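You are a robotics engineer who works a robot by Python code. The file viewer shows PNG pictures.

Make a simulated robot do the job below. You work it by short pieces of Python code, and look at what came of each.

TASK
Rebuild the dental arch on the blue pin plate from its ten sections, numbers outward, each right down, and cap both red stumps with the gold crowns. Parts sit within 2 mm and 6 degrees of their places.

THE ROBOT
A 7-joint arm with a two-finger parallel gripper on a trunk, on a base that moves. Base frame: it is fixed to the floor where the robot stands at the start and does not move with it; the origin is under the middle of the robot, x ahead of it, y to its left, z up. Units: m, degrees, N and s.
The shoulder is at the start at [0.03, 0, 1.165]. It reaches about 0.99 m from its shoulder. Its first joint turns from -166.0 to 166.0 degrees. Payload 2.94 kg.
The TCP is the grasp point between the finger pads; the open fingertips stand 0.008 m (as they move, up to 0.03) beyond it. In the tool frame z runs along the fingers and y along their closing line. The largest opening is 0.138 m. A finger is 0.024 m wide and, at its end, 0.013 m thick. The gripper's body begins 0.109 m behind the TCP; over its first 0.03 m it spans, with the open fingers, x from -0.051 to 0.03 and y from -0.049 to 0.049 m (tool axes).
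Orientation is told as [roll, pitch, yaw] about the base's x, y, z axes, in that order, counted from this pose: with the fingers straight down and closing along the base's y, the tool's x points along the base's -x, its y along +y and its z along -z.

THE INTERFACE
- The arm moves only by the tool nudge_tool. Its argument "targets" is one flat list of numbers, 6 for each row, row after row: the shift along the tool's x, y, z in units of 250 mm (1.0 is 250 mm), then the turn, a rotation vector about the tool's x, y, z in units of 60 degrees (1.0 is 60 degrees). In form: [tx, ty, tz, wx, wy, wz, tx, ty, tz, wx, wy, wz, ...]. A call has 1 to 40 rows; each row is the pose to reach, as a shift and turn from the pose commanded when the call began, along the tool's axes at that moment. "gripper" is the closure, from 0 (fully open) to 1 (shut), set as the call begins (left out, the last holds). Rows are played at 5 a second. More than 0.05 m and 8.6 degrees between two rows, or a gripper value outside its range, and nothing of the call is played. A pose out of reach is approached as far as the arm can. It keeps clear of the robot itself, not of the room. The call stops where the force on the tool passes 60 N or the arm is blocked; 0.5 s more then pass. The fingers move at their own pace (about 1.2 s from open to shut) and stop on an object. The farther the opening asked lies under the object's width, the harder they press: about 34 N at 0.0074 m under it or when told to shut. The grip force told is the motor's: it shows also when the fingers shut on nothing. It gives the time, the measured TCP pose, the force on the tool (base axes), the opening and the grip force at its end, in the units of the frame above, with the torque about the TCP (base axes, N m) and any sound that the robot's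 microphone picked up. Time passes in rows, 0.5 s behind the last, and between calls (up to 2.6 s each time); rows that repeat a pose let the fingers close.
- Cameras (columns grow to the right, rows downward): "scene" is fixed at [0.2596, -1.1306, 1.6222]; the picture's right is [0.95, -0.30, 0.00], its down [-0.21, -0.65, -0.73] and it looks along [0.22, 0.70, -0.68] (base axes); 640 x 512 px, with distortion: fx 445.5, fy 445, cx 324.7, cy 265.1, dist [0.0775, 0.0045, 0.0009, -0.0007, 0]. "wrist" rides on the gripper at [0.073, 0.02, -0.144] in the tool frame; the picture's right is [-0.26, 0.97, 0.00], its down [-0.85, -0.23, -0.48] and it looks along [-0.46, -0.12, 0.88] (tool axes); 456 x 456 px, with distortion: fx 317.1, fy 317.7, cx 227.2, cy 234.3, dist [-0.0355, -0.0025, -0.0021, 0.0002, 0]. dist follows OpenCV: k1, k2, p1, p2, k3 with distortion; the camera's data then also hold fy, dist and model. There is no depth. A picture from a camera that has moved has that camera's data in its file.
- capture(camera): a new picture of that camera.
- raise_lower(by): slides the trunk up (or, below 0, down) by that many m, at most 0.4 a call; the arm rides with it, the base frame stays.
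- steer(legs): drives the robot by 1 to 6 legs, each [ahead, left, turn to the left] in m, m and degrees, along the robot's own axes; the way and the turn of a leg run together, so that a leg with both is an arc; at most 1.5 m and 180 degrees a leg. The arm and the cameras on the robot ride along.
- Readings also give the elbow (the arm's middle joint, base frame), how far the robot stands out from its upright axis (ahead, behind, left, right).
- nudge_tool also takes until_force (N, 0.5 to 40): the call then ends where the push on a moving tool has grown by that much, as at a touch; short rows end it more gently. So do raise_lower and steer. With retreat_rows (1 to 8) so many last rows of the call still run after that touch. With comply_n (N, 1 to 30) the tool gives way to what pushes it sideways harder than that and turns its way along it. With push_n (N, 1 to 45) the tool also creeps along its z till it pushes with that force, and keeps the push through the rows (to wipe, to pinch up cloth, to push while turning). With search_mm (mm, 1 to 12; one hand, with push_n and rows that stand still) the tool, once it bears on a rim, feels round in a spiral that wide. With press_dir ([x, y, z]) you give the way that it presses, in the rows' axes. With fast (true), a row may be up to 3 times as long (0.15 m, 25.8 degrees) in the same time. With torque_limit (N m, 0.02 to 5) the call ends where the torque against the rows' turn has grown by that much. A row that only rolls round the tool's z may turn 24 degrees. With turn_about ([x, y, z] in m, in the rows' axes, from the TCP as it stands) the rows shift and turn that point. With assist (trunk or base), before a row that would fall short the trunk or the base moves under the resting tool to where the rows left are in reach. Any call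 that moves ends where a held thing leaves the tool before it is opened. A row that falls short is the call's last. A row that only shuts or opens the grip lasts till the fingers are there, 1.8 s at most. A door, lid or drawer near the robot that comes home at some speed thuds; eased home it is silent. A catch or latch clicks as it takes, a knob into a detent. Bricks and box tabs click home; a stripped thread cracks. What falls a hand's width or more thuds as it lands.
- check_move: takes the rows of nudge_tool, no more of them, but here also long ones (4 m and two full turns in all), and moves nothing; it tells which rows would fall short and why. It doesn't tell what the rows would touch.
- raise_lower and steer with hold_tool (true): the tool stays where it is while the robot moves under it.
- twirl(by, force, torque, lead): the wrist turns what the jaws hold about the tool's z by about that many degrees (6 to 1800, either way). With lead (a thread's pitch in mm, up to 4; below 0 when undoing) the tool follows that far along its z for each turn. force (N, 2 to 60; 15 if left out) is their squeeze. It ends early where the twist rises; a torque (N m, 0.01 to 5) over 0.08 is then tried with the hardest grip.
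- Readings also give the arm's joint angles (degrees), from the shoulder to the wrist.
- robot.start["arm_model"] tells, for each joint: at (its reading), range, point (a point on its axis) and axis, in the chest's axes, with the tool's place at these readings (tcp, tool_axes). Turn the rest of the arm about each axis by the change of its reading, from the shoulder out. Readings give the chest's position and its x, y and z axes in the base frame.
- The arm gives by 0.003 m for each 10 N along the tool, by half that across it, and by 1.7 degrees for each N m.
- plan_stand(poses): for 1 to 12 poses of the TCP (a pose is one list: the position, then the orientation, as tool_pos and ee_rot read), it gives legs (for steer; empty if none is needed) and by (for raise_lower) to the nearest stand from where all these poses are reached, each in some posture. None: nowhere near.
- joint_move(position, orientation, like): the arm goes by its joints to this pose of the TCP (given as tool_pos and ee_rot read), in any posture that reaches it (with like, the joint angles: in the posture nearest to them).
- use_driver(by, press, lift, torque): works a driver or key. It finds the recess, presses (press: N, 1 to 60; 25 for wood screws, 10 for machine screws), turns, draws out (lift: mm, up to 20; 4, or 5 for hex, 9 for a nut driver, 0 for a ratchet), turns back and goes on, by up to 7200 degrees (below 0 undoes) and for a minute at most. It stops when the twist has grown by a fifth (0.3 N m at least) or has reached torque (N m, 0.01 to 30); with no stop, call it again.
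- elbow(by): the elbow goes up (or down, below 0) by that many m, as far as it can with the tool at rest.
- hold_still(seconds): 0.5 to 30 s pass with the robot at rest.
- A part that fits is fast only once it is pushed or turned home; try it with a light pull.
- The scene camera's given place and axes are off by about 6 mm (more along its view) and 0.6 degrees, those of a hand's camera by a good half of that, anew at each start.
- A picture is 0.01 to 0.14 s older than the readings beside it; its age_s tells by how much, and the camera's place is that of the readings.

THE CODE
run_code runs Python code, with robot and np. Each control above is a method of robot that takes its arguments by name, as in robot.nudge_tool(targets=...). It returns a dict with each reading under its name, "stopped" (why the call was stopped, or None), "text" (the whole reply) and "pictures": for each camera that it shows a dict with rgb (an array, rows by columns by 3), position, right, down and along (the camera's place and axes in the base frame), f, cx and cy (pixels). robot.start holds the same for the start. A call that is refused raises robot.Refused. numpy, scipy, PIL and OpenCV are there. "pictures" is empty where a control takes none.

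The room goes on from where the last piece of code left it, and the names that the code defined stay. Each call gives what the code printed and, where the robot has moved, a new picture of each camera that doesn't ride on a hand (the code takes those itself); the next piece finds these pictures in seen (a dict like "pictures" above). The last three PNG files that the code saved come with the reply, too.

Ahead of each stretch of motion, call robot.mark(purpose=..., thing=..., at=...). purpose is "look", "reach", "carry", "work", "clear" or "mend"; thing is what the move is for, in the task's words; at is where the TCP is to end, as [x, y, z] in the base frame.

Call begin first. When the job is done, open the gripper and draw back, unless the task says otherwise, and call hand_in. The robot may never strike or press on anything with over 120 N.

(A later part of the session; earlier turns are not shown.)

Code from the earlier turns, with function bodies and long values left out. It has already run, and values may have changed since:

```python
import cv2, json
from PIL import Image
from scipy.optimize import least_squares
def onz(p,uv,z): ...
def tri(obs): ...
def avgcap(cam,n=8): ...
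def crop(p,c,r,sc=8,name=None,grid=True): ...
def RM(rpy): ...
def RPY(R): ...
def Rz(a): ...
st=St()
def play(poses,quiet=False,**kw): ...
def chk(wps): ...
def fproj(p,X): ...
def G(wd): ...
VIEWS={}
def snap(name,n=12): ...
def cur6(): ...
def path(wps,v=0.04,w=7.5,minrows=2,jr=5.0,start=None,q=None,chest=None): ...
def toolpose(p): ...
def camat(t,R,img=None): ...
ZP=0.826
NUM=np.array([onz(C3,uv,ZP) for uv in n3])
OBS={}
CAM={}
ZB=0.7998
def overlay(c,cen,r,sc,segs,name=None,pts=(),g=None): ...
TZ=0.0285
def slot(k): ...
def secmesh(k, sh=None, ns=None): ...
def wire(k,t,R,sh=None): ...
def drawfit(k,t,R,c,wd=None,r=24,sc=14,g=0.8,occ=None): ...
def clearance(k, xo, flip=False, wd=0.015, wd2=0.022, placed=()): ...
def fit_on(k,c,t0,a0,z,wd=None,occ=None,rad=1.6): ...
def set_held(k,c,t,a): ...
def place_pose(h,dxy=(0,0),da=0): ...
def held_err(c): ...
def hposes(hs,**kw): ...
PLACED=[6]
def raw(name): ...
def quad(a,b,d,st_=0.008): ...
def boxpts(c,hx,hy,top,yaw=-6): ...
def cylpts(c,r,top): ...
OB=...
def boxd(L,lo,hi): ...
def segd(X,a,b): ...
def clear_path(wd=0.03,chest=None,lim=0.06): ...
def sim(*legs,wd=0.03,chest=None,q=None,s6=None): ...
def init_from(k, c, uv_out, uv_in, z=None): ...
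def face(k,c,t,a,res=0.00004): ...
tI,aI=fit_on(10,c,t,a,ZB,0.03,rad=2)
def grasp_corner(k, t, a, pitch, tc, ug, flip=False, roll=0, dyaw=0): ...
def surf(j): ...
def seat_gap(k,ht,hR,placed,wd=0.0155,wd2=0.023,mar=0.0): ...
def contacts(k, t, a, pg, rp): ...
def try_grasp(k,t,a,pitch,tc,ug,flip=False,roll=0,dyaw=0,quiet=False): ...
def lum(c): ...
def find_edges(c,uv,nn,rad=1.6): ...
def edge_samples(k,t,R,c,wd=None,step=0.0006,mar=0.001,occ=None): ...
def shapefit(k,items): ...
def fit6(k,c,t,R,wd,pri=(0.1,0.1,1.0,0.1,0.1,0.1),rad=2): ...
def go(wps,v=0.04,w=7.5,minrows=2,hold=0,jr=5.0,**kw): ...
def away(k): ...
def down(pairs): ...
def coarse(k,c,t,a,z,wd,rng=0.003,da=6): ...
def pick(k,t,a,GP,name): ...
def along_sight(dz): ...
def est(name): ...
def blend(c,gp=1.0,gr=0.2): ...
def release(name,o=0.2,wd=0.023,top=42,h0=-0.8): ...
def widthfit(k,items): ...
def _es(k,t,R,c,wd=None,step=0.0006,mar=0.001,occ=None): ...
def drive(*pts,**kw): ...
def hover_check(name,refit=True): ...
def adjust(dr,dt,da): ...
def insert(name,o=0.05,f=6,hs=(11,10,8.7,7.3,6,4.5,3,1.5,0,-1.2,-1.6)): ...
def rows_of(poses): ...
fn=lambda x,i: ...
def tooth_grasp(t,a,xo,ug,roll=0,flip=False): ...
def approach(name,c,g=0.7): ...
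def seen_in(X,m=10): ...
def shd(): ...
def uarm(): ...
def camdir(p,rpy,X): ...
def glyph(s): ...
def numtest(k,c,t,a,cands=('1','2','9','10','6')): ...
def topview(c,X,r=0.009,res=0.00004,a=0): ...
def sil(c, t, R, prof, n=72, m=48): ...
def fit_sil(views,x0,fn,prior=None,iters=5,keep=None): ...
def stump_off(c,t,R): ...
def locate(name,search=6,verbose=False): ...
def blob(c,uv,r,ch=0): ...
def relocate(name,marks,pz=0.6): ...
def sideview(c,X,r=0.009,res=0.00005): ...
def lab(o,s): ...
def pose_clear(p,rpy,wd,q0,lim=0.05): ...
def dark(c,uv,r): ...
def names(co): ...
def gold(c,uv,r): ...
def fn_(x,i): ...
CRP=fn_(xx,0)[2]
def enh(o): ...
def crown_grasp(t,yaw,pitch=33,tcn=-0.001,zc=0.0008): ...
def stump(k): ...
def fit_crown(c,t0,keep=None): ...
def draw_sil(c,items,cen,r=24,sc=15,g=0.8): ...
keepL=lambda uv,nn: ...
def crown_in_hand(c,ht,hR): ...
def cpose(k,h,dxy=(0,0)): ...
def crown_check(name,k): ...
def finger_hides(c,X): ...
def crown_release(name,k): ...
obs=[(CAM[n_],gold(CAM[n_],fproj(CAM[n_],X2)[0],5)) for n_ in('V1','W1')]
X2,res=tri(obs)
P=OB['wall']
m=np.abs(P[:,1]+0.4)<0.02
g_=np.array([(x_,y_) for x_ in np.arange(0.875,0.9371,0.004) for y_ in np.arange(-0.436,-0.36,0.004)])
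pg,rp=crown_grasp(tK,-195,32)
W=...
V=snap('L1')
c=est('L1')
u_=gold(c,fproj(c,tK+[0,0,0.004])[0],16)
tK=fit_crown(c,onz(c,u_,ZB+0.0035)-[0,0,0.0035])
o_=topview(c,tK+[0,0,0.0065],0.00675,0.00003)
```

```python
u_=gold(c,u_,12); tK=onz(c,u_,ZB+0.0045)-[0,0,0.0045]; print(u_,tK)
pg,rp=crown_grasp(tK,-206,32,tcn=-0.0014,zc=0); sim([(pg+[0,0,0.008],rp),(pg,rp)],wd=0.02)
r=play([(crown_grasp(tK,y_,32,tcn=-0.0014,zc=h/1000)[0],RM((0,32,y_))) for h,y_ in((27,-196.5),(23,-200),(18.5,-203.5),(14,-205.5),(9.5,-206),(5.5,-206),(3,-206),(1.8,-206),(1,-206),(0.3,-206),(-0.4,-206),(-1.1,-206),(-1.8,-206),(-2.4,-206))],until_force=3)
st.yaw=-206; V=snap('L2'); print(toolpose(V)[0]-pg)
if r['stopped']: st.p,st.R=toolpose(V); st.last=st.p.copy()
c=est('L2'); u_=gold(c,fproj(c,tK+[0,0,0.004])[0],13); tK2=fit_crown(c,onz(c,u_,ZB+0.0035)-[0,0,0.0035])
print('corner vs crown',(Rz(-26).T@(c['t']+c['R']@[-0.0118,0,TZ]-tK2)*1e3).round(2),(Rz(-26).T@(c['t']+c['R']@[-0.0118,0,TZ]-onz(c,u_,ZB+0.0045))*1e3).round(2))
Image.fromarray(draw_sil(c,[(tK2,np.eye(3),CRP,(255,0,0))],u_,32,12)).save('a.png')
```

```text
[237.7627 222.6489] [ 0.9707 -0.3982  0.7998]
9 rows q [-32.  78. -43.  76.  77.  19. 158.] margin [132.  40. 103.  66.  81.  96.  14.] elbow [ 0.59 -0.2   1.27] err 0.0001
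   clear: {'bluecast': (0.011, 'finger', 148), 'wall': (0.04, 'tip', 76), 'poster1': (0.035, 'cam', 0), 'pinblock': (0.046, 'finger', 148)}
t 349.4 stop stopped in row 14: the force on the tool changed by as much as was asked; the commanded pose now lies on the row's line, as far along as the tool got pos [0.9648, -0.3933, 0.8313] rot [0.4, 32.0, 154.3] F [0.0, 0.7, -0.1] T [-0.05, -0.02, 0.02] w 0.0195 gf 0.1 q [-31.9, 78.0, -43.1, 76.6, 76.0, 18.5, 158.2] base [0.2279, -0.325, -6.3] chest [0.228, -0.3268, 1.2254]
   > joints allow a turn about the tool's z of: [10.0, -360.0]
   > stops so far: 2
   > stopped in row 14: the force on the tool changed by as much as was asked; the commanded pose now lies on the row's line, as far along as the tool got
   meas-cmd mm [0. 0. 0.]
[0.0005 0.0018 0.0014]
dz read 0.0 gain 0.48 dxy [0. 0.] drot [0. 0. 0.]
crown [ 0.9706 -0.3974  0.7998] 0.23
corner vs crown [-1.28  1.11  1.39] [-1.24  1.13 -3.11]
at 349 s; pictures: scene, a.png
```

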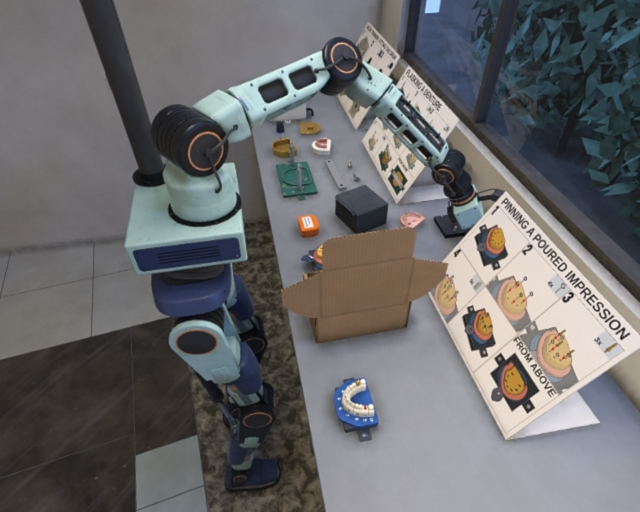

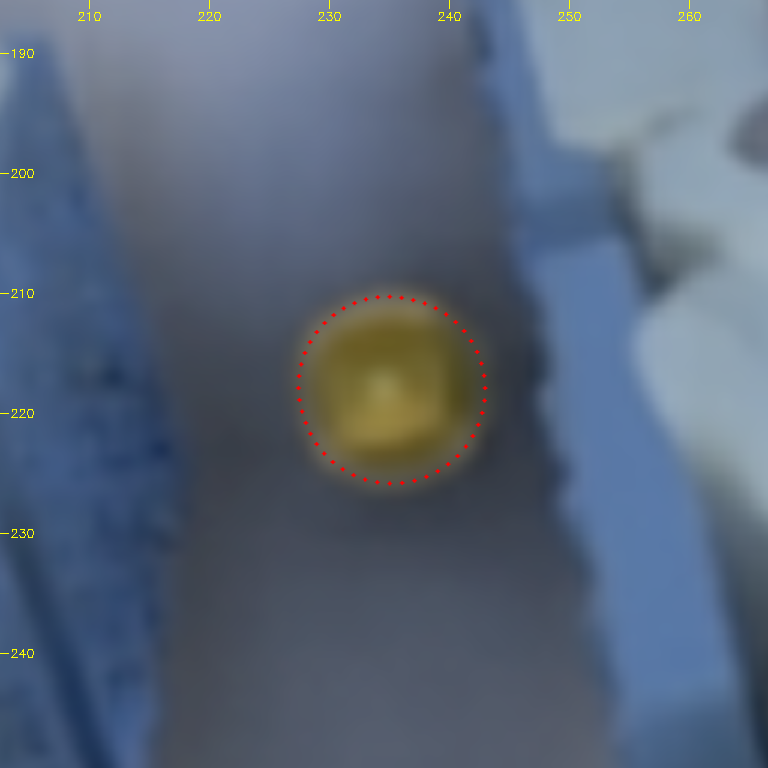

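```python
p_=st.p+Rz(-26)@[-0.0003,-0.001,0.0003]
r=play([(p_,st.R)]*3,gripper=G(0.0045))
V=snap('L3'); c=est('L3')
hRk=c['R'].T@Rz(RPY(c['R'])[2]); htk=c['R'].T@(tK2+[0,0,0.001]-c['t']); print(htk); htk[1]=0
htk=crown_in_hand(c,htk,hRk); print(htk)
Image.fromarray(draw_sil(c,[(c['t']+c['R']@htk,np.eye(3),CRP,(255,0,0))],(233,218),32,12)).save('a.png')
st.sd=Rz(slot(9)[1])@[0.00003,-0.00025,0]
for n_ in('K4','K5','K6','K7','K8'): print(n_,stump_off(CAM[n_],slot(9)[0],Rz(slot(9)[1]))[0].round(2))
st.cf=-90; ph,Rh=cpose(9,14); rh=RPY(Rh); rh[2]-=360; r6=cur6(); print(ph,rh,r6)
W=[(st.p+[0,0,0.05],r6[3:]+[0,0,3]),((0.925,-0.375,0.98),(0,29,-197)),((0.82,-0.375,1.15),(0,18,-192)),((0.67,-0.55,1.235),(0,12,-192)),((0.55,-0.73,1.16),(0,18,-195)),((0.478,-0.755,0.99),(0,29,-198)),(ph+[0,0,0.025],rh),(ph,rh)]
sim(W,wd=0.01); print(uarm()); chk(W)
```

```text
t 350.2 stop None pos [0.9652, -0.395, 0.8308] rot [0.4, 32.0, 154.3] F [0.6, 0.8, 0.7] T [0.01, 0.01, 0.01] w 0.0091 gf 23.7 q [-31.8, 77.9, -43.0, 76.7, 76.1, 18.4, 157.9] base [0.2279, -0.3249, -6.3] chest [0.228, -0.3268, 1.2254]
   > mean force: [0.2, -0.04, -0.35]
   > joints allow a turn about the tool's z of: [10.0, -360.0]
   > stops so far: 2
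   meas-cmd mm [ 0.6 -0.7 -1.1]
dz read -0.93 gain 0.35 dxy [ 0.4 -0.4] drot [-0.02  0.07  0.01]
[-0.0106  0.0001  0.0297]
in-hand shift [ 0.48 -0.07] 0.12
[-0.011  -0.0001  0.0294]
K4 [-0.34 -0.11]
K5 [-0.24 -0.1 ]
K6 [-0.27 -0.11]
K7 [-0.28 -0.15]
K8 [-0.21 -0.06]
[ 0.461  -0.7472  0.8892] [   0.3448   32.0067 -198.7848] [   0.9646   -0.3943    0.8316    0.3031   32.0492 -205.6948]
41 rows q [ 41.  53. -36. 125. 108.  54.  30.] margin [110.  40.  66.  21.  56.  49.  13.] elbow [ 0.45 -0.57  1.42] err 0.0
   clear: {'bluecast': (0.014, 'finger', 0), 'wall': (0.042, 'tip', 0), 'pinblock': (0.046, 'finger', 0), 'poster1': (0.042, 'cam', 8)}
{'lid': np.float64(0.188), 'poster1': np.float64(0.397), 'poster2': np.float64(0.394)}
41 rows
every row is in reach
at 350 s; pictures: scene, a.png
```

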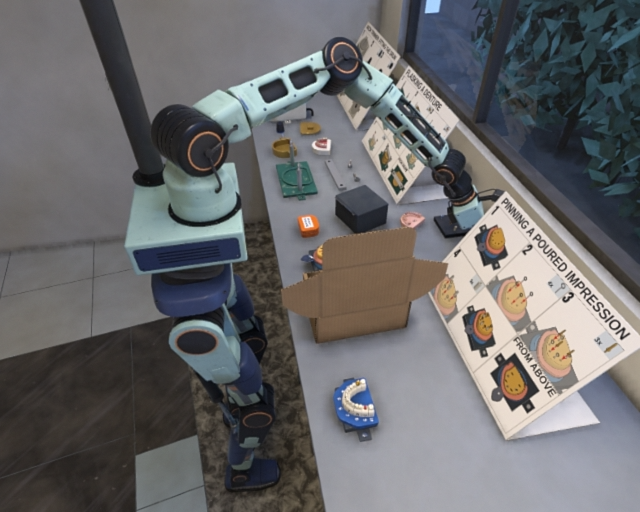

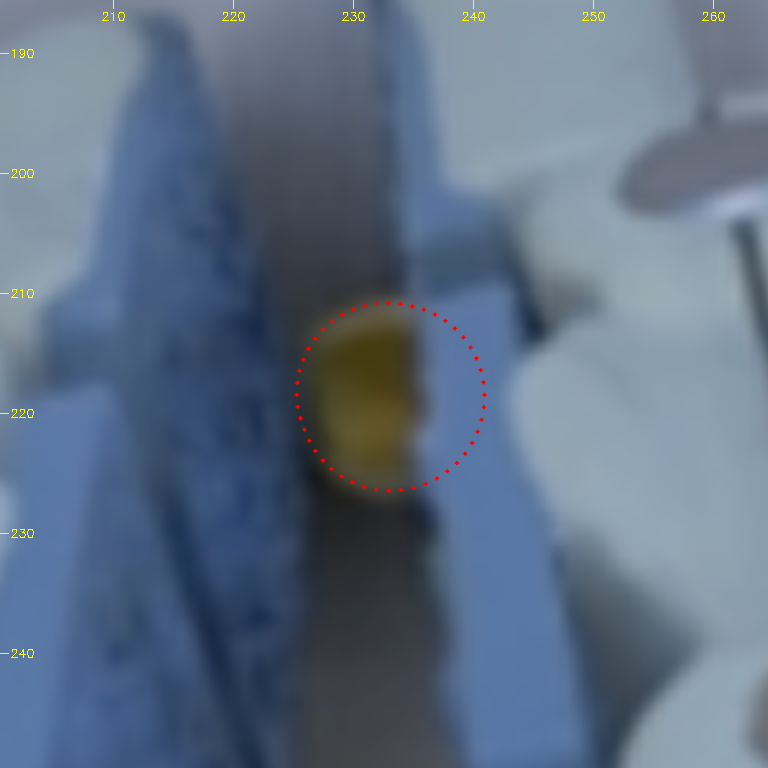

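```python
st.sd=Rz(slot(9)[1])@[0.00005,-0.00021,0]; ph,Rh=cpose(9,14)
W=[(st.p+[0,0,0.045],r6[3:]+[0,0,3]),((0.922,-0.375,0.98),(0,29,-197)),((0.81,-0.385,1.145),(0,18,-192)),((0.665,-0.55,1.225),(0,14,-192)),((0.55,-0.72,1.15),(0,19,-195)),((0.482,-0.752,0.99),(0,29,-198)),(ph+[0.001,0,0.025],rh),(ph,rh)]
sim(W,wd=0.01); print(len(path(W,jr=6)[0]))
robot.mark(purpose='carry',thing='gold crown',at=cpose(9,0)[0].tolist())
r=go(W,jr=6)
if not r['stopped']: c=crown_check('L4',9)
```

```text
41 rows q [ 41.  53. -37. 125. 108.  54.  30.] margin [110.  40.  64.  21.  56.  54.  13.] elbow [ 0.45 -0.57  1.42] err 0.0
   clear: {'bluecast': (0.014, 'finger', 0), 'wall': (0.042, 'tip', 0), 'pinblock': (0.046, 'finger', 0), 'poster1': (0.042, 'cam', 8)}
37
t 358.1 stop None pos [0.4604, -0.7486, 0.8874] rot [0.2, 32.2, 161.3] F [0.7, 0.5, 0.2] T [-0.04, -0.01, -0.02] w 0.0091 gf 23.4 q [41.5, 53.4, -36.1, 124.3, 107.7, 54.0, 29.4] base [0.2279, -0.3249, -6.3] chest [0.228, -0.3267, 1.2257]
   > joints allow a turn about the tool's z of: [150.0, -240.0]
   > stops so far: 2
   meas-cmd mm [-0.6 -1.4 -1.8]
locate [6] d [-1.4  -0.32  0.   -0.    0.    0.  ] rms px 0.0
  true [ 0.4596 -0.7488  0.8874] [  0.28  32.15 161.32] true-cmd mm [-1.41 -1.62 -1.82] deg [ 0.01 -0.15  0.14]
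crown vs stump (out,tang,up) mm [ 1.94 -0.74 12.2 ]
in-hand shift [-0.17  0.09] 0.19
at 358 s; pictures: scene, a.png
```

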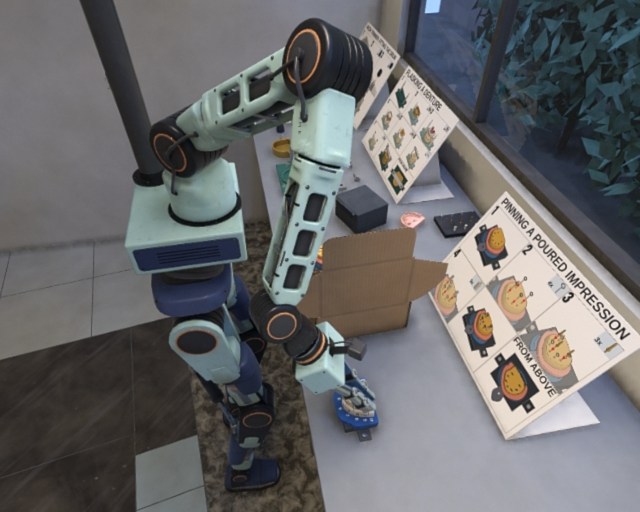

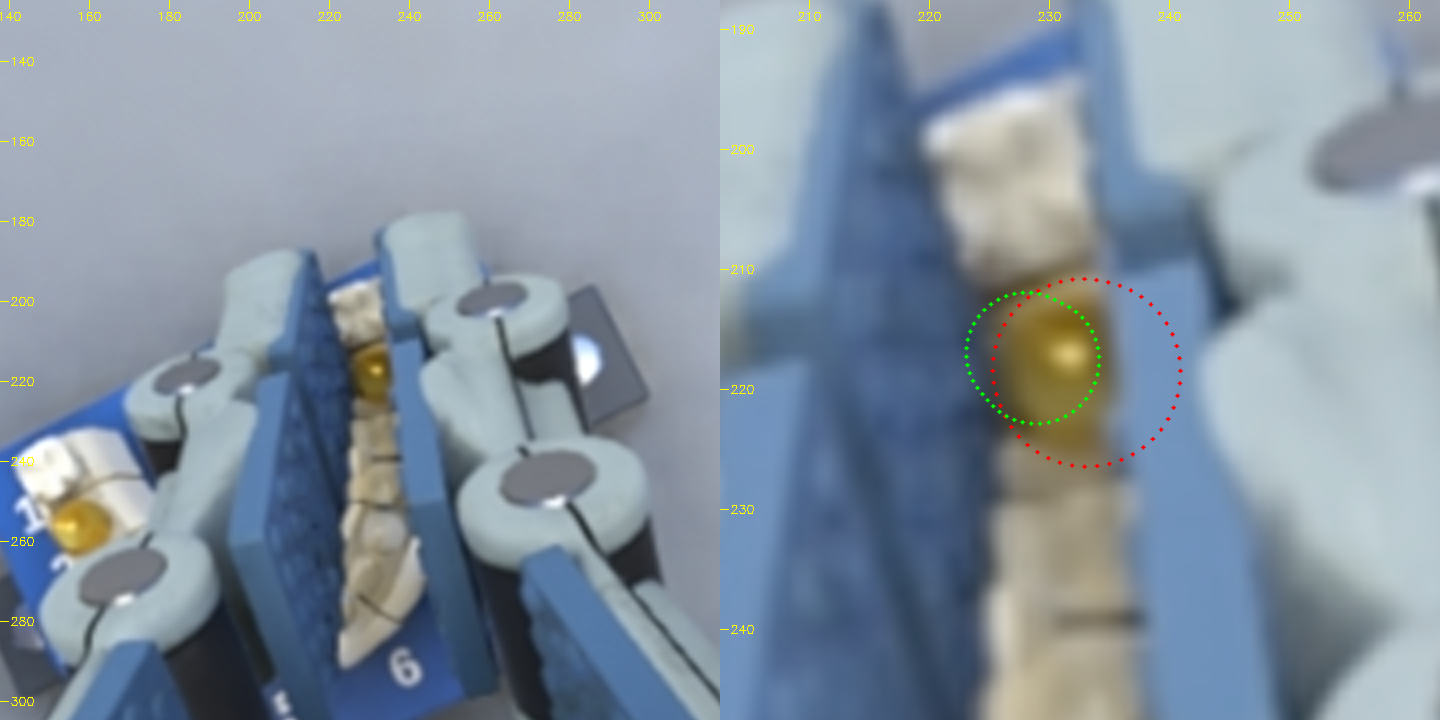

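```python
c5=CAM['K5']; uv=np.c_[np.linspace(283,335,20),np.linspace(188.5,187,20)]; nn=np.tile([0,-1.],(20,1))
for _ in range(3): uv,q=find_edges(c5,uv,nn,1.6)
E=np.array([onz(c5,u,ZP) for u in uv]); E0=E.mean(0); Ed=np.linalg.svd(E-E0)[2][0]; print(E0,Ed,q.round(1),np.abs(np.cross(E-E0,Ed)[:,2]).max())
Ed=(NUM[0]-NUM[9])/np.linalg.norm(NUM[0]-NUM[9]); print(Ed)
tC2=fit_crown(CAM['K8'],stump(2))
def reloc9(name):
    c=CAM[name]; p=VIEWS[name]; t,R=toolpose(p); o=OBS[name]
    Xe=E0+Ed*np.arange(-0.03,0.09,0.0007)[:,None]; uv=fproj(c,Xe); m=((uv[:,0]>221)&(uv[:,0]<229.5))|((uv[:,0]>138)&(uv[:,0]<162)); Xe=Xe[m]; uv=uv[m]
    d_=uv[-1]-uv[0]; nn=np.tile(np.array([d_[1],-d_[0]])/np.linalg.norm(d_),(len(uv),1)); e,q=find_edges(c,uv,nn,1.6)
    x,_=fit_sil([c],[0.01,0.01],lambda x,i:(tC2+np.r_[x,0]/1e3,np.eye(3),CRP),keep=lambda uv,nn:(nn@[0.4,0.9]<0.3)*1.0); uc=fproj(c,tC2+np.r_[x,4]/1e3)[0]
    def mk(d):
        t2=t+d[:3]/1000;R2=cv2.Rodrigues(np.radians(d[3:]))[0]@R; c=camat(t2,R2,p['rgb']); c.update(t=t2,R=R2); return c
    def rs(d):
        c=mk(d); return np.r_[((fproj(c,NUM[list(o)])-np.array(list(o.values())))/0.1).ravel() if o else [],(fproj(c,tC2+[0,0,.004])[0]-uc)/0.35,((fproj(c,Xe)-e)*nn).sum(1)*q/0.5,d/[3,3,0.6,0.08,0.08,0.2]]
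    s_=least_squares(rs,np.zeros(6),loss='soft_l1',f_scale=2); c=CAM[name]=mk(s_.x)
    print('d',s_.x.round(2),'res',s_.fun[:4].round(1),'crown vs stump',(Rz(slot(9)[1]).T@(c['t']+c['R']@htk-stump(9)-st.sd)*1e3).round(2)); return c
c=reloc9('L4')
```

```text
[ 0.4897 -0.7468  0.8262] [-0.1058 -0.9944 -0.    ] [1. 1. 1. 1. 1. 1. 1. 1. 1. 1. 1. 1. 1. 1. 1. 1. 1. 1. 1. 1.] 7.935279738071791e-05
[0.1028 0.9947 0.    ]
crown [ 0.4725 -0.6967  0.8445] 0.29
d [-1.4  -0.07 -0.79 -0.01  0.01  0.18] res [-0.  -0.5 -1.  -0.3] crown vs stump [ 1.69 -0.82 11.4 ]
at 358 s; pictures: none, as the robot has not moved
```

```python
blend(c,0.9,0.2); r=play([cpose(9,h) for h in(10.8,9.5,8,6.8,6.2,6)],until_force=3)
c=crown_check('L5',9); c=reloc9('L5')
```

```text
t 359.4 stop None pos [0.4623, -0.7476, 0.8822] rot [0.3, 32.0, 161.4] F [0.8, 0.1, 0.6] T [0.02, -0.01, 0.02] w 0.0091 gf 23.5 q [41.4, 53.9, -35.7, 124.4, 108.5, 53.9, 28.8] base [0.2279, -0.325, -6.3] chest [0.2281, -0.3268, 1.2257]
   > joints allow a turn about the tool's z of: [150.0, -240.0]
   > stops so far: 2
   meas-cmd mm [ 1.3 -0.4  1. ]
locate [6] d [-0.99  0.05  0.    0.    0.    0.  ] rms px 0.0
  true [ 0.4611 -0.7471  0.8822] [  0.27  32.06 161.34] true-cmd mm [0.07 0.12 0.9 ] deg [ 0.04 -0.07  0.16]
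crown vs stump (out,tang,up) mm [-0.19  0.06  6.91]
in-hand shift [-0.08 -0.14] 0.26
d [-0.93  0.18 -0.12 -0.01  0.02  0.14] res [ 0.2 -0.2 -2.2 -1.1] crown vs stump [-0.34  0.06  6.78]
at 359 s; pictures: scene, a.png
```

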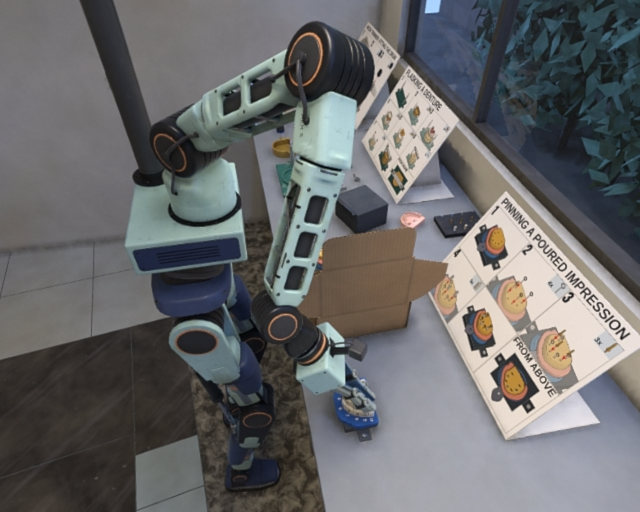

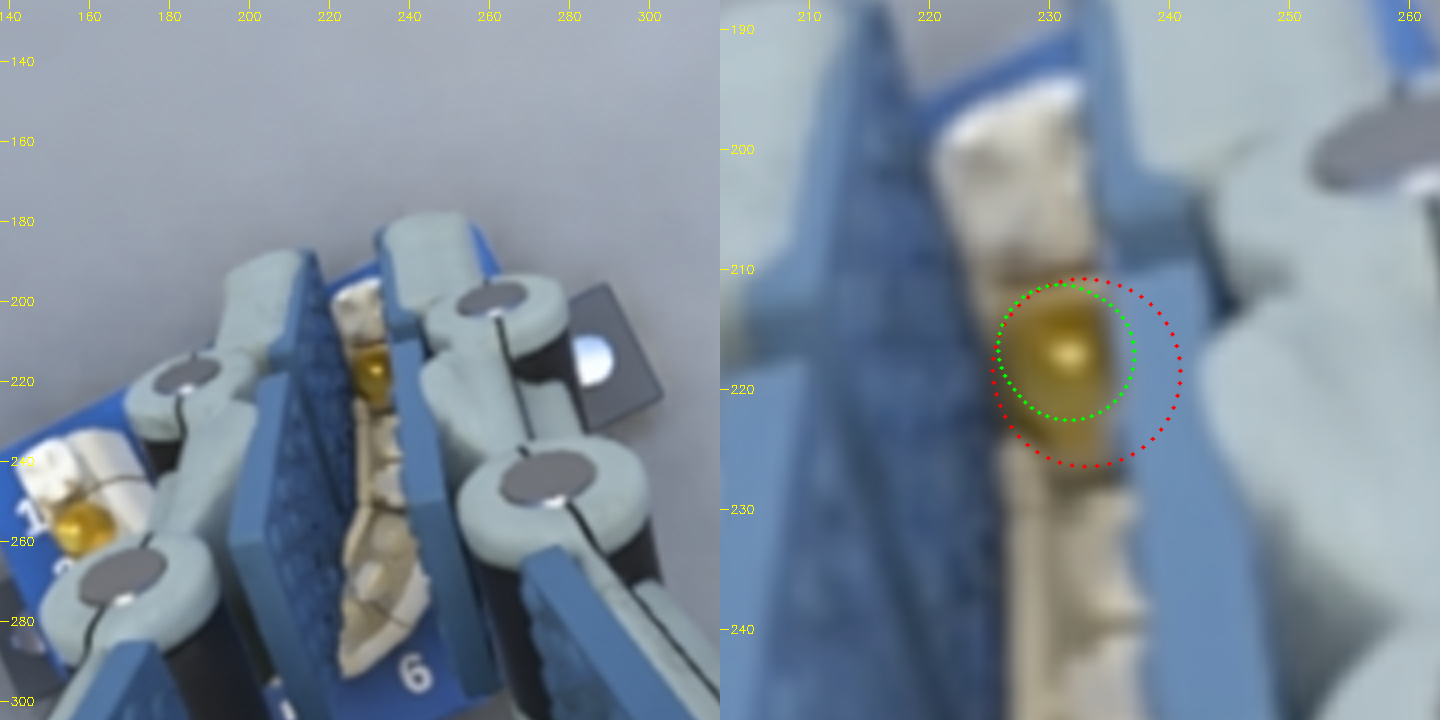

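```python
blend(c,0.6,0.0); r=play([cpose(9,h) for h in(5.8,4.9,4,3.2,2.3,1.4,0.6,0,-0.6,-1.1,-1.5)],until_force=3)
c=crown_check('L6',9); c=reloc9('L6')
```

```text
t 362.1 stop stopped in row 11: the force on the tool changed by as much as was asked; the commanded pose now lies on the row's line, as far along as the tool got pos [0.4621, -0.7474, 0.8756] rot [0.2, 32.0, 161.4] F [0.5, 0.1, 1.6] T [-0.01, -0.01, 0.0] w 0.0091 gf 23.3 q [41.8, 55.1, -35.2, 123.9, 109.5, 54.1, 28.0] base [0.2279, -0.3249, -6.3] chest [0.228, -0.3267, 1.2257]
   > joints allow a turn about the tool's z of: [150.0, -240.0]
   > stops so far: 2
   > stopped in row 11: the force on the tool changed by as much as was asked; the commanded pose now lies on the row's line, as far along as the tool got
   meas-cmd mm [0. 0. 0.]
locate [6] d [-0.76  0.3   0.    0.    0.    0.  ] rms px 0.0
  true [ 0.4611 -0.7472  0.8752] [  0.22  32.05 161.33] true-cmd mm [-1.04  0.21 -0.45] deg [-0.03 -0.04 -0.08]
crown vs stump (out,tang,up) mm [-0.12  0.05 -0.09]
in-hand shift [ 0.07 -0.06] 0.22
d [-0.75  0.49 -0.49 -0.01  0.01  0.15] res [ 0.1 -0.4 -1.6 -0.6] crown vs stump [-0.32 -0.01 -0.58]
at 362 s; pictures: scene, a.png
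```

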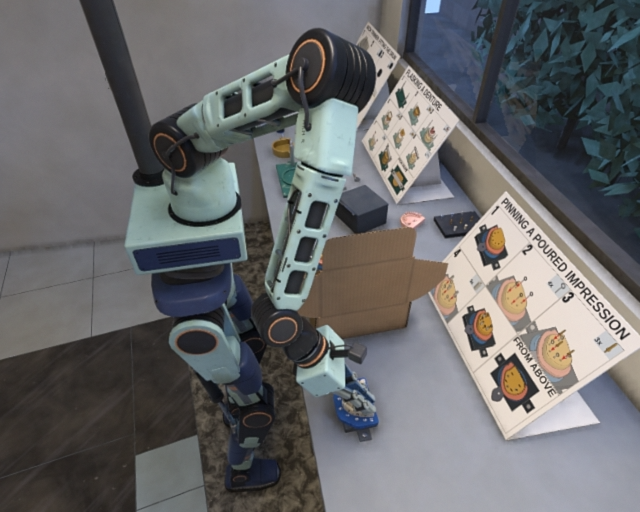

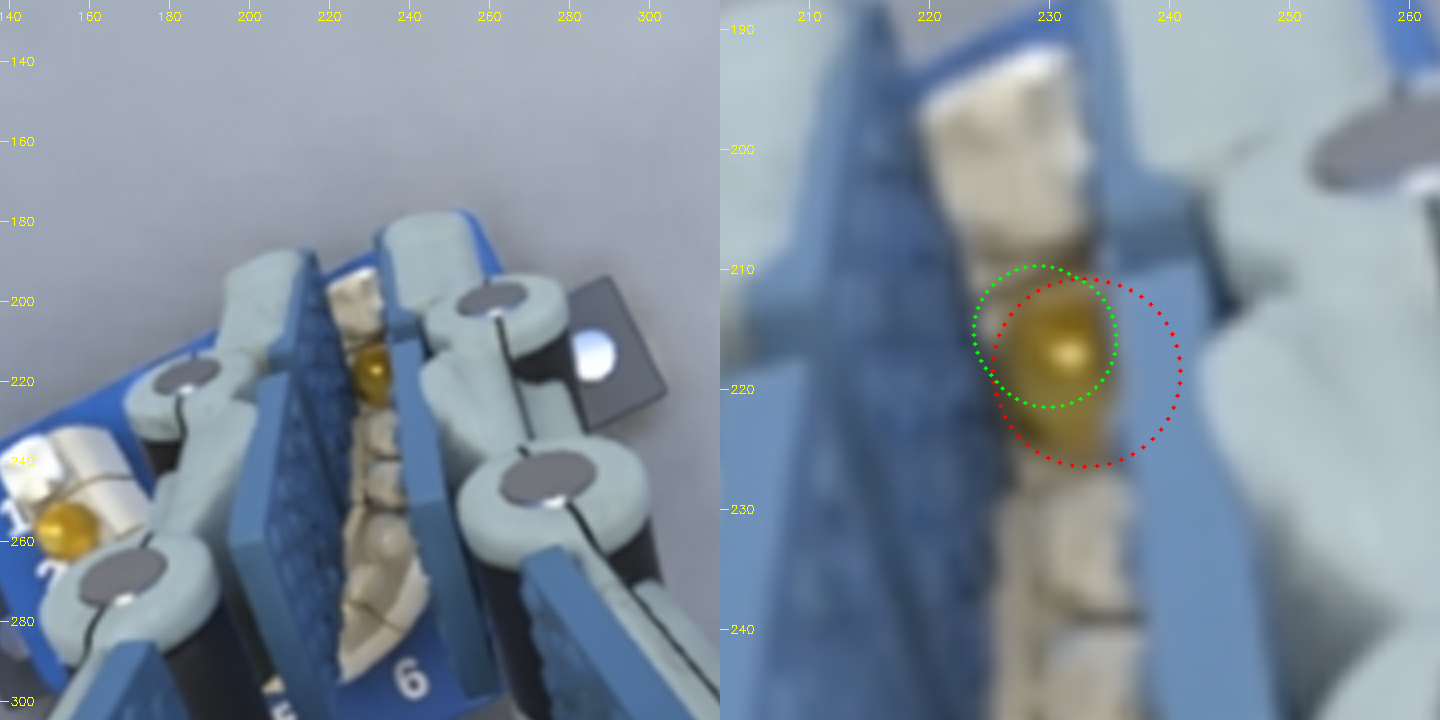

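```python
blend(c,1,1); c=crown_release('L7',9)
```

```text
t 364.2 stop None pos [0.4632, -0.7461, 0.9102] rot [0.3, 32.0, 161.4] F [-0.1, -0.1, 0.2] T [0.01, 0.01, -0.01] w 0.0193 gf 0.0 q [40.4, 49.4, -37.3, 125.9, 104.5, 52.7, 31.8] base [0.2279, -0.3249, -6.3] chest [0.2281, -0.3269, 1.2257]
   > joints allow a turn about the tool's z of: [140.0, -240.0]
   > stops so far: 2
   meas-cmd mm [2.1 0.9 0.5]
locate [5, 6] d [-2.07 -0.3  -0.18 -0.    0.   -0.  ] rms px 0.03
  true [ 0.4612 -0.7461  0.9101] [  0.27  32.02 161.34] true-cmd mm [0.14 0.94 0.45] deg [-0.03  0.03 -0.16]
crown [ 0.4671 -0.7492  0.8445] 0.28
crown vs stump [-0.2   0.13  0.  ]
at 364 s; pictures: scene, a.png
```

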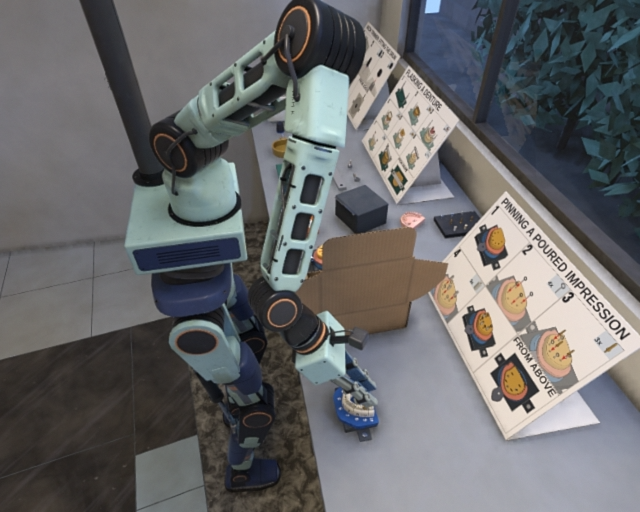

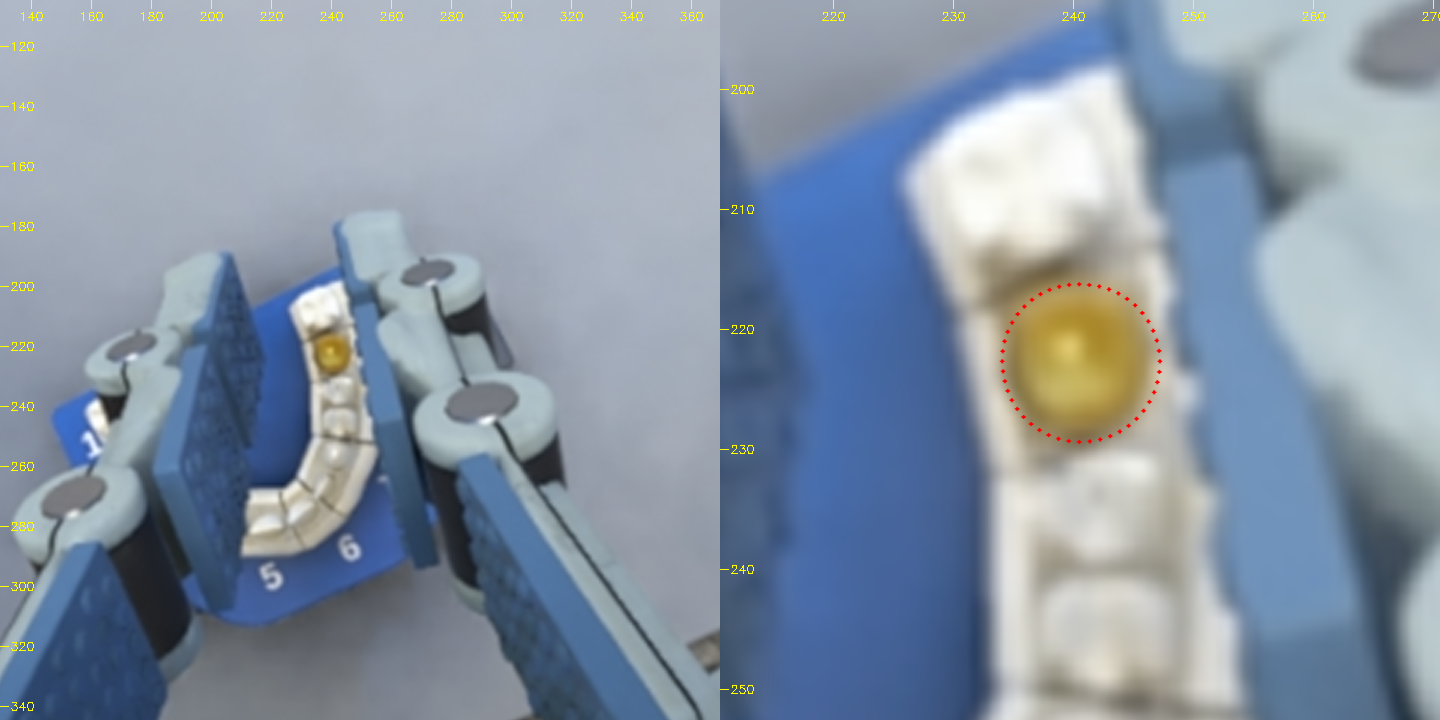

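```python
W=[((0.475,-0.755,0.945),(0,24,-199)),((0.535,-0.775,0.95),(0,-10,-200))]
sim(W,wd=0.138); print(uarm()); chk(W)
robot.mark(purpose='clear',thing='dental arch',at=list(W[-1][0]))
r=go(W,jr=6,gripper=0.0)
V=snap('Z1',20); c=locate('Z1',8)
cen=fproj(c,np.array([0.46,-0.722,0.838]))[0]
segs=sum([wire(j,slot(j)[0],Rz(slot(j)[1]))[:2] for j in PLACED],[])
o_=overlay(c,cen,50,7,[s_[1:7] for s_ in segs])
Image.fromarray(np.hstack([crop(V,cen,50,7),o_])).save('a.png')
Image.fromarray(np.hstack([draw_sil(c,[(stump(k),np.eye(3),CRP,(255,0,0))],fproj(c,stump(k))[0],24,15,1.2) for k in(2,9)])).save('b.png')
```

```text
15 rows q [ 14.  64. -57.  87.  48.  66. 113.] margin [124.  54.  90.  21.  60.  49.  59.] elbow [ 0.56 -0.47  1.37] err 0.0
   clear: {}
{'lid': np.float64(0.17), 'poster1': np.float64(0.394), 'poster2': np.float64(0.571)}
15 rows
every row is in reach
t 367.1 stop None pos [0.5359, -0.7745, 0.9508] rot [0.4, -9.9, 159.6] F [-0.4, 0.4, 1.0] T [-0.01, -0.01, 0.0] w 0.138 gf 0.1 q [14.5, 63.4, -55.8, 87.2, 47.0, 64.7, 114.0] base [0.2279, -0.3249, -6.3] chest [0.228, -0.3269, 1.2257]
   > joints allow a turn about the tool's z of: [70.0, -350.0]
   > stops so far: 2
   meas-cmd mm [0.9 0.5 0.8]
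locate [7, 8, 9, 10] d [-0.46 -0.06 -0.35 -0.01 -0.03 -0.  ] rms px 0.05
  true [ 0.5362 -0.7748  0.9503] [  0.32  -9.83 159.62] true-cmd mm [1.17 0.2  0.3 ] deg [-0.36 -0.05 -0.33]
at 367 s; pictures: scene, a.png, b.png
```

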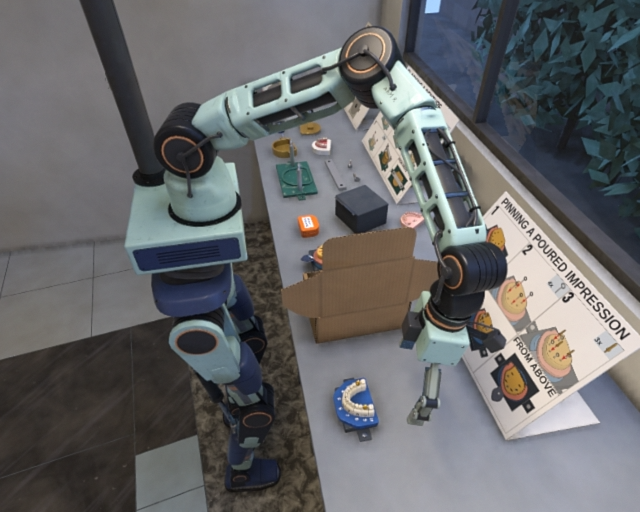

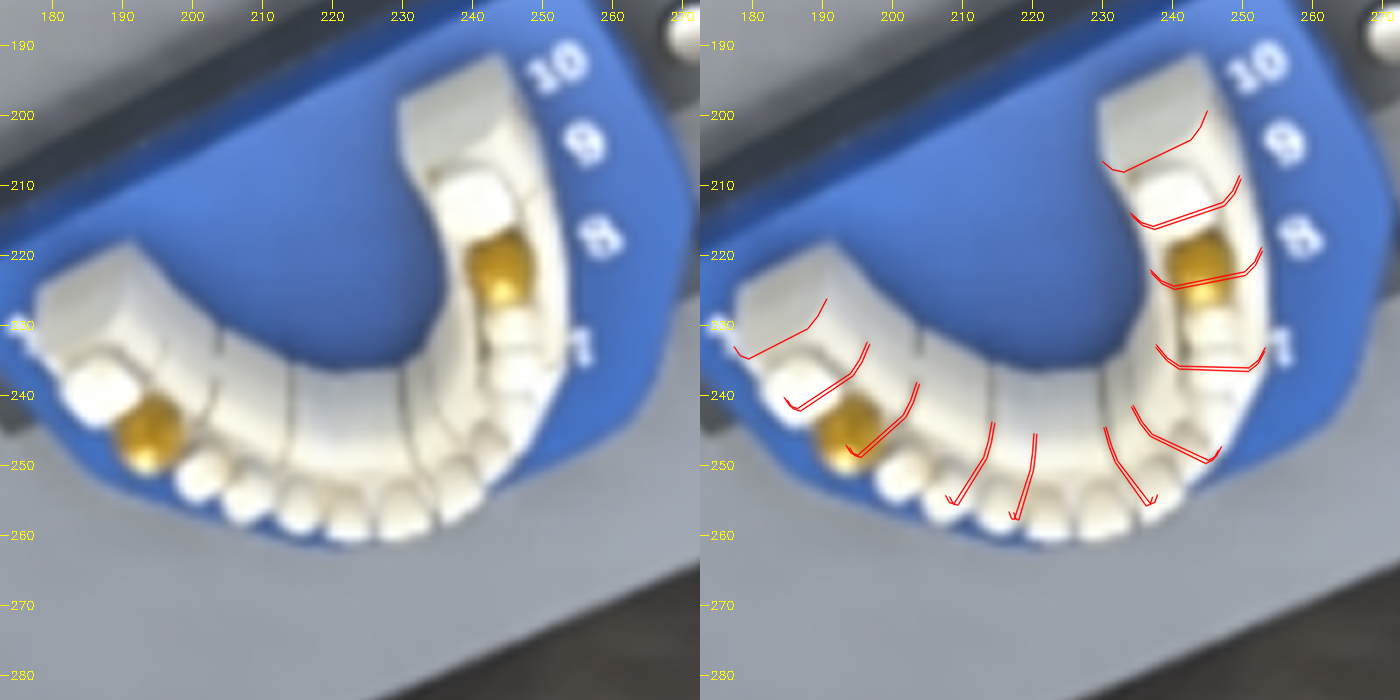

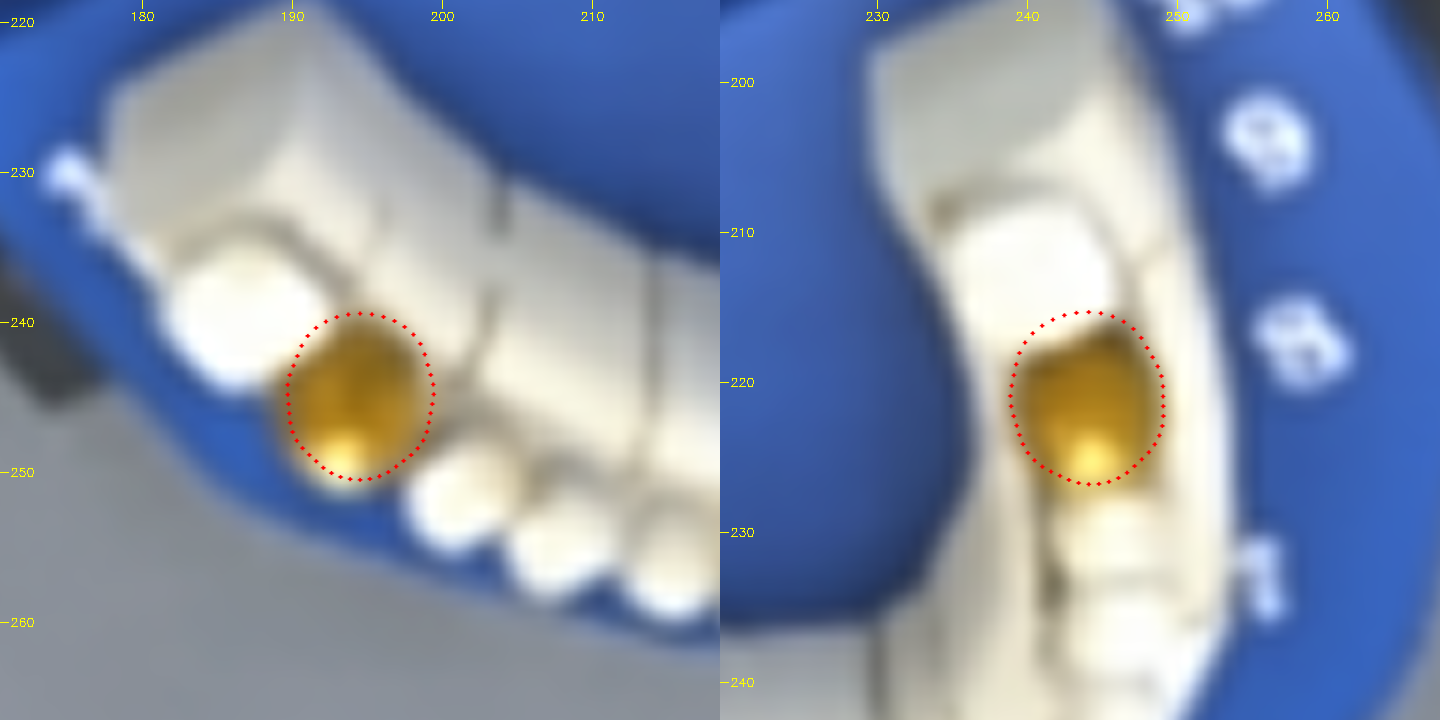

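```python
for k,ns in((2,('K8','Z1')),(9,('L7','Z1'))):
    x,e=fit_sil([CAM[n_] for n_ in ns],[0.01,0.01,0.01],lambda x,i:(stump(k)+Rz(slot(k)[1])@x/1e3,np.eye(3),CRP),keep=lambda uv,nn:(nn[:,1]>-0.45)*1.0); print('crown',k,'(out,tang,up) mm',x.round(2),round(e,2))
c=CAM['Z1']; feet=[]
for k in range(1,11):
    p,a=slot(k); Vv=secmesh(k)[0]@Rz(a).T+p; j=7 if k<=7 else 0; L=Vv[:,j]; feet.append(L)
    X=np.array([L[i]*(1-f)+L[i+1]*f for i in range(len(L)-1) for f in(0.25,0.5,0.75)]); uv=fproj(c,X); d_=uv[-1]-uv[0]; nn=np.tile(np.array([d_[1],-d_[0]])/np.linalg.norm(d_),(len(uv),1))
    e,q=find_edges(c,uv,nn,1.6); print(k,'foot edge off, mm across the view',round(float(np.median(((e-uv)*nn).sum(1))*np.linalg.norm(X.mean(0)-c['position'])/317*1e3),2))
for k in(1,10): print(k,end=' '); fit6(k,c,slot(k)[0],Rz(slot(k)[1]),None)
o_=numtest(10,CAM['J1'],*fit_on(10,CAM['J1'],tI,aI,ZB),cands=('1','10'))
scn=avgcap('scene',12)
Image.fromarray(np.hstack([overlay(c,cen,50,7,feet),crop(scn,(357,405),35,10)])).save('a.png')
```

```text
crown 2 (out,tang,up) mm [ 0.64 -0.11  0.  ] 0.22
crown 9 (out,tang,up) mm [-0.22 -0.53  0.02] 0.35
1 foot edge off, mm across the view -0.17
2 foot edge off, mm across the view -0.39
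3 foot edge off, mm across the view -0.17
4 foot edge off, mm across the view -0.1
5 foot edge off, mm across the view 0.23
6 foot edge off, mm across the view -0.3
7 foot edge off, mm across the view 0.07
8 foot edge off, mm across the view -0.63
9 foot edge off, mm across the view 0.0
10 foot edge off, mm across the view -0.14
1 fit6 [ 0.01  0.08  0.04  1.18  3.33 -0.87] rms 0.28 n 40 sd [0.27 0.25 0.4  1.1  1.49 1.14]
10 fit6 [ 0.15  0.15  0.07 -0.25  0.59  1.72] rms 0.29 n 55 sd [0.15 0.27 0.42 0.82 0.88 1.01]
fit [ 939.96 -154.5   -88.85] rms 0.21 n 87 sd [0.05 0.06 0.46]
1 [  9.    5.5  -0.9   6.  -38.2]
10 [  6.    5.5   0.9   5.5 -60.6]
at 367 s; pictures: a.png
```

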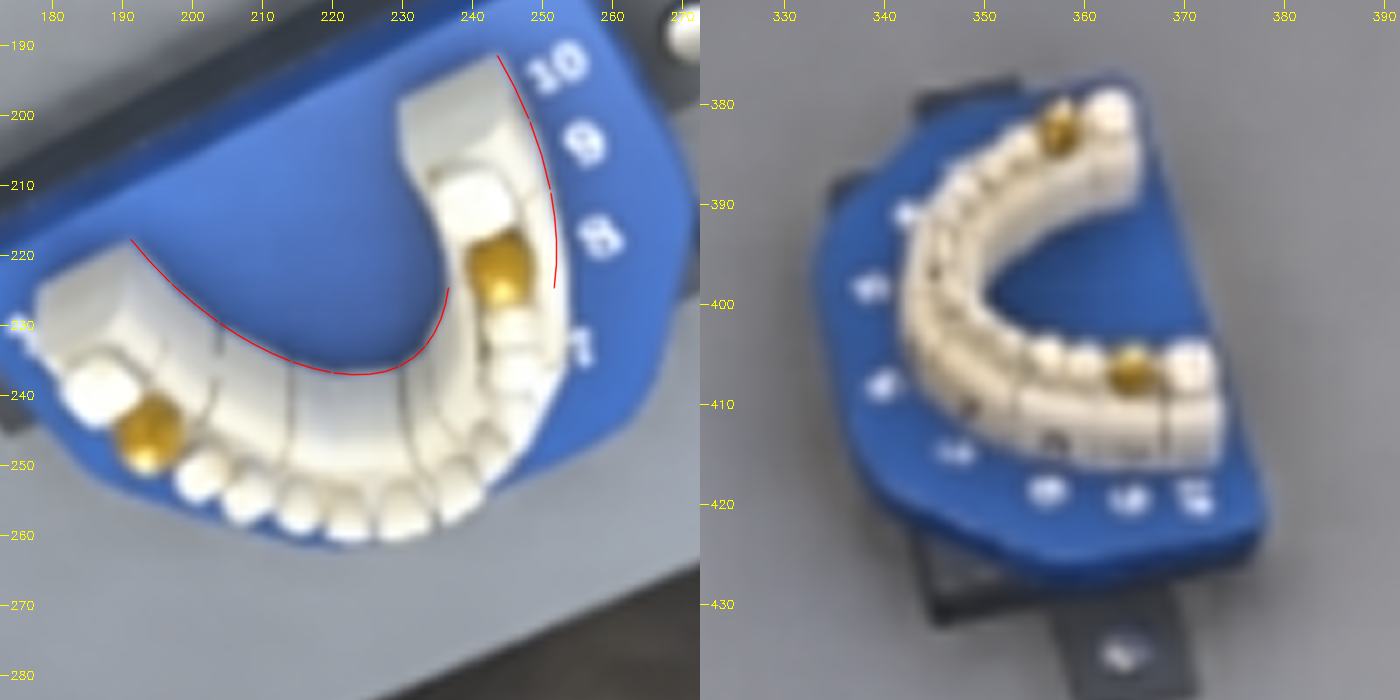

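Request:
hand_in()

```text
Handed in.
```

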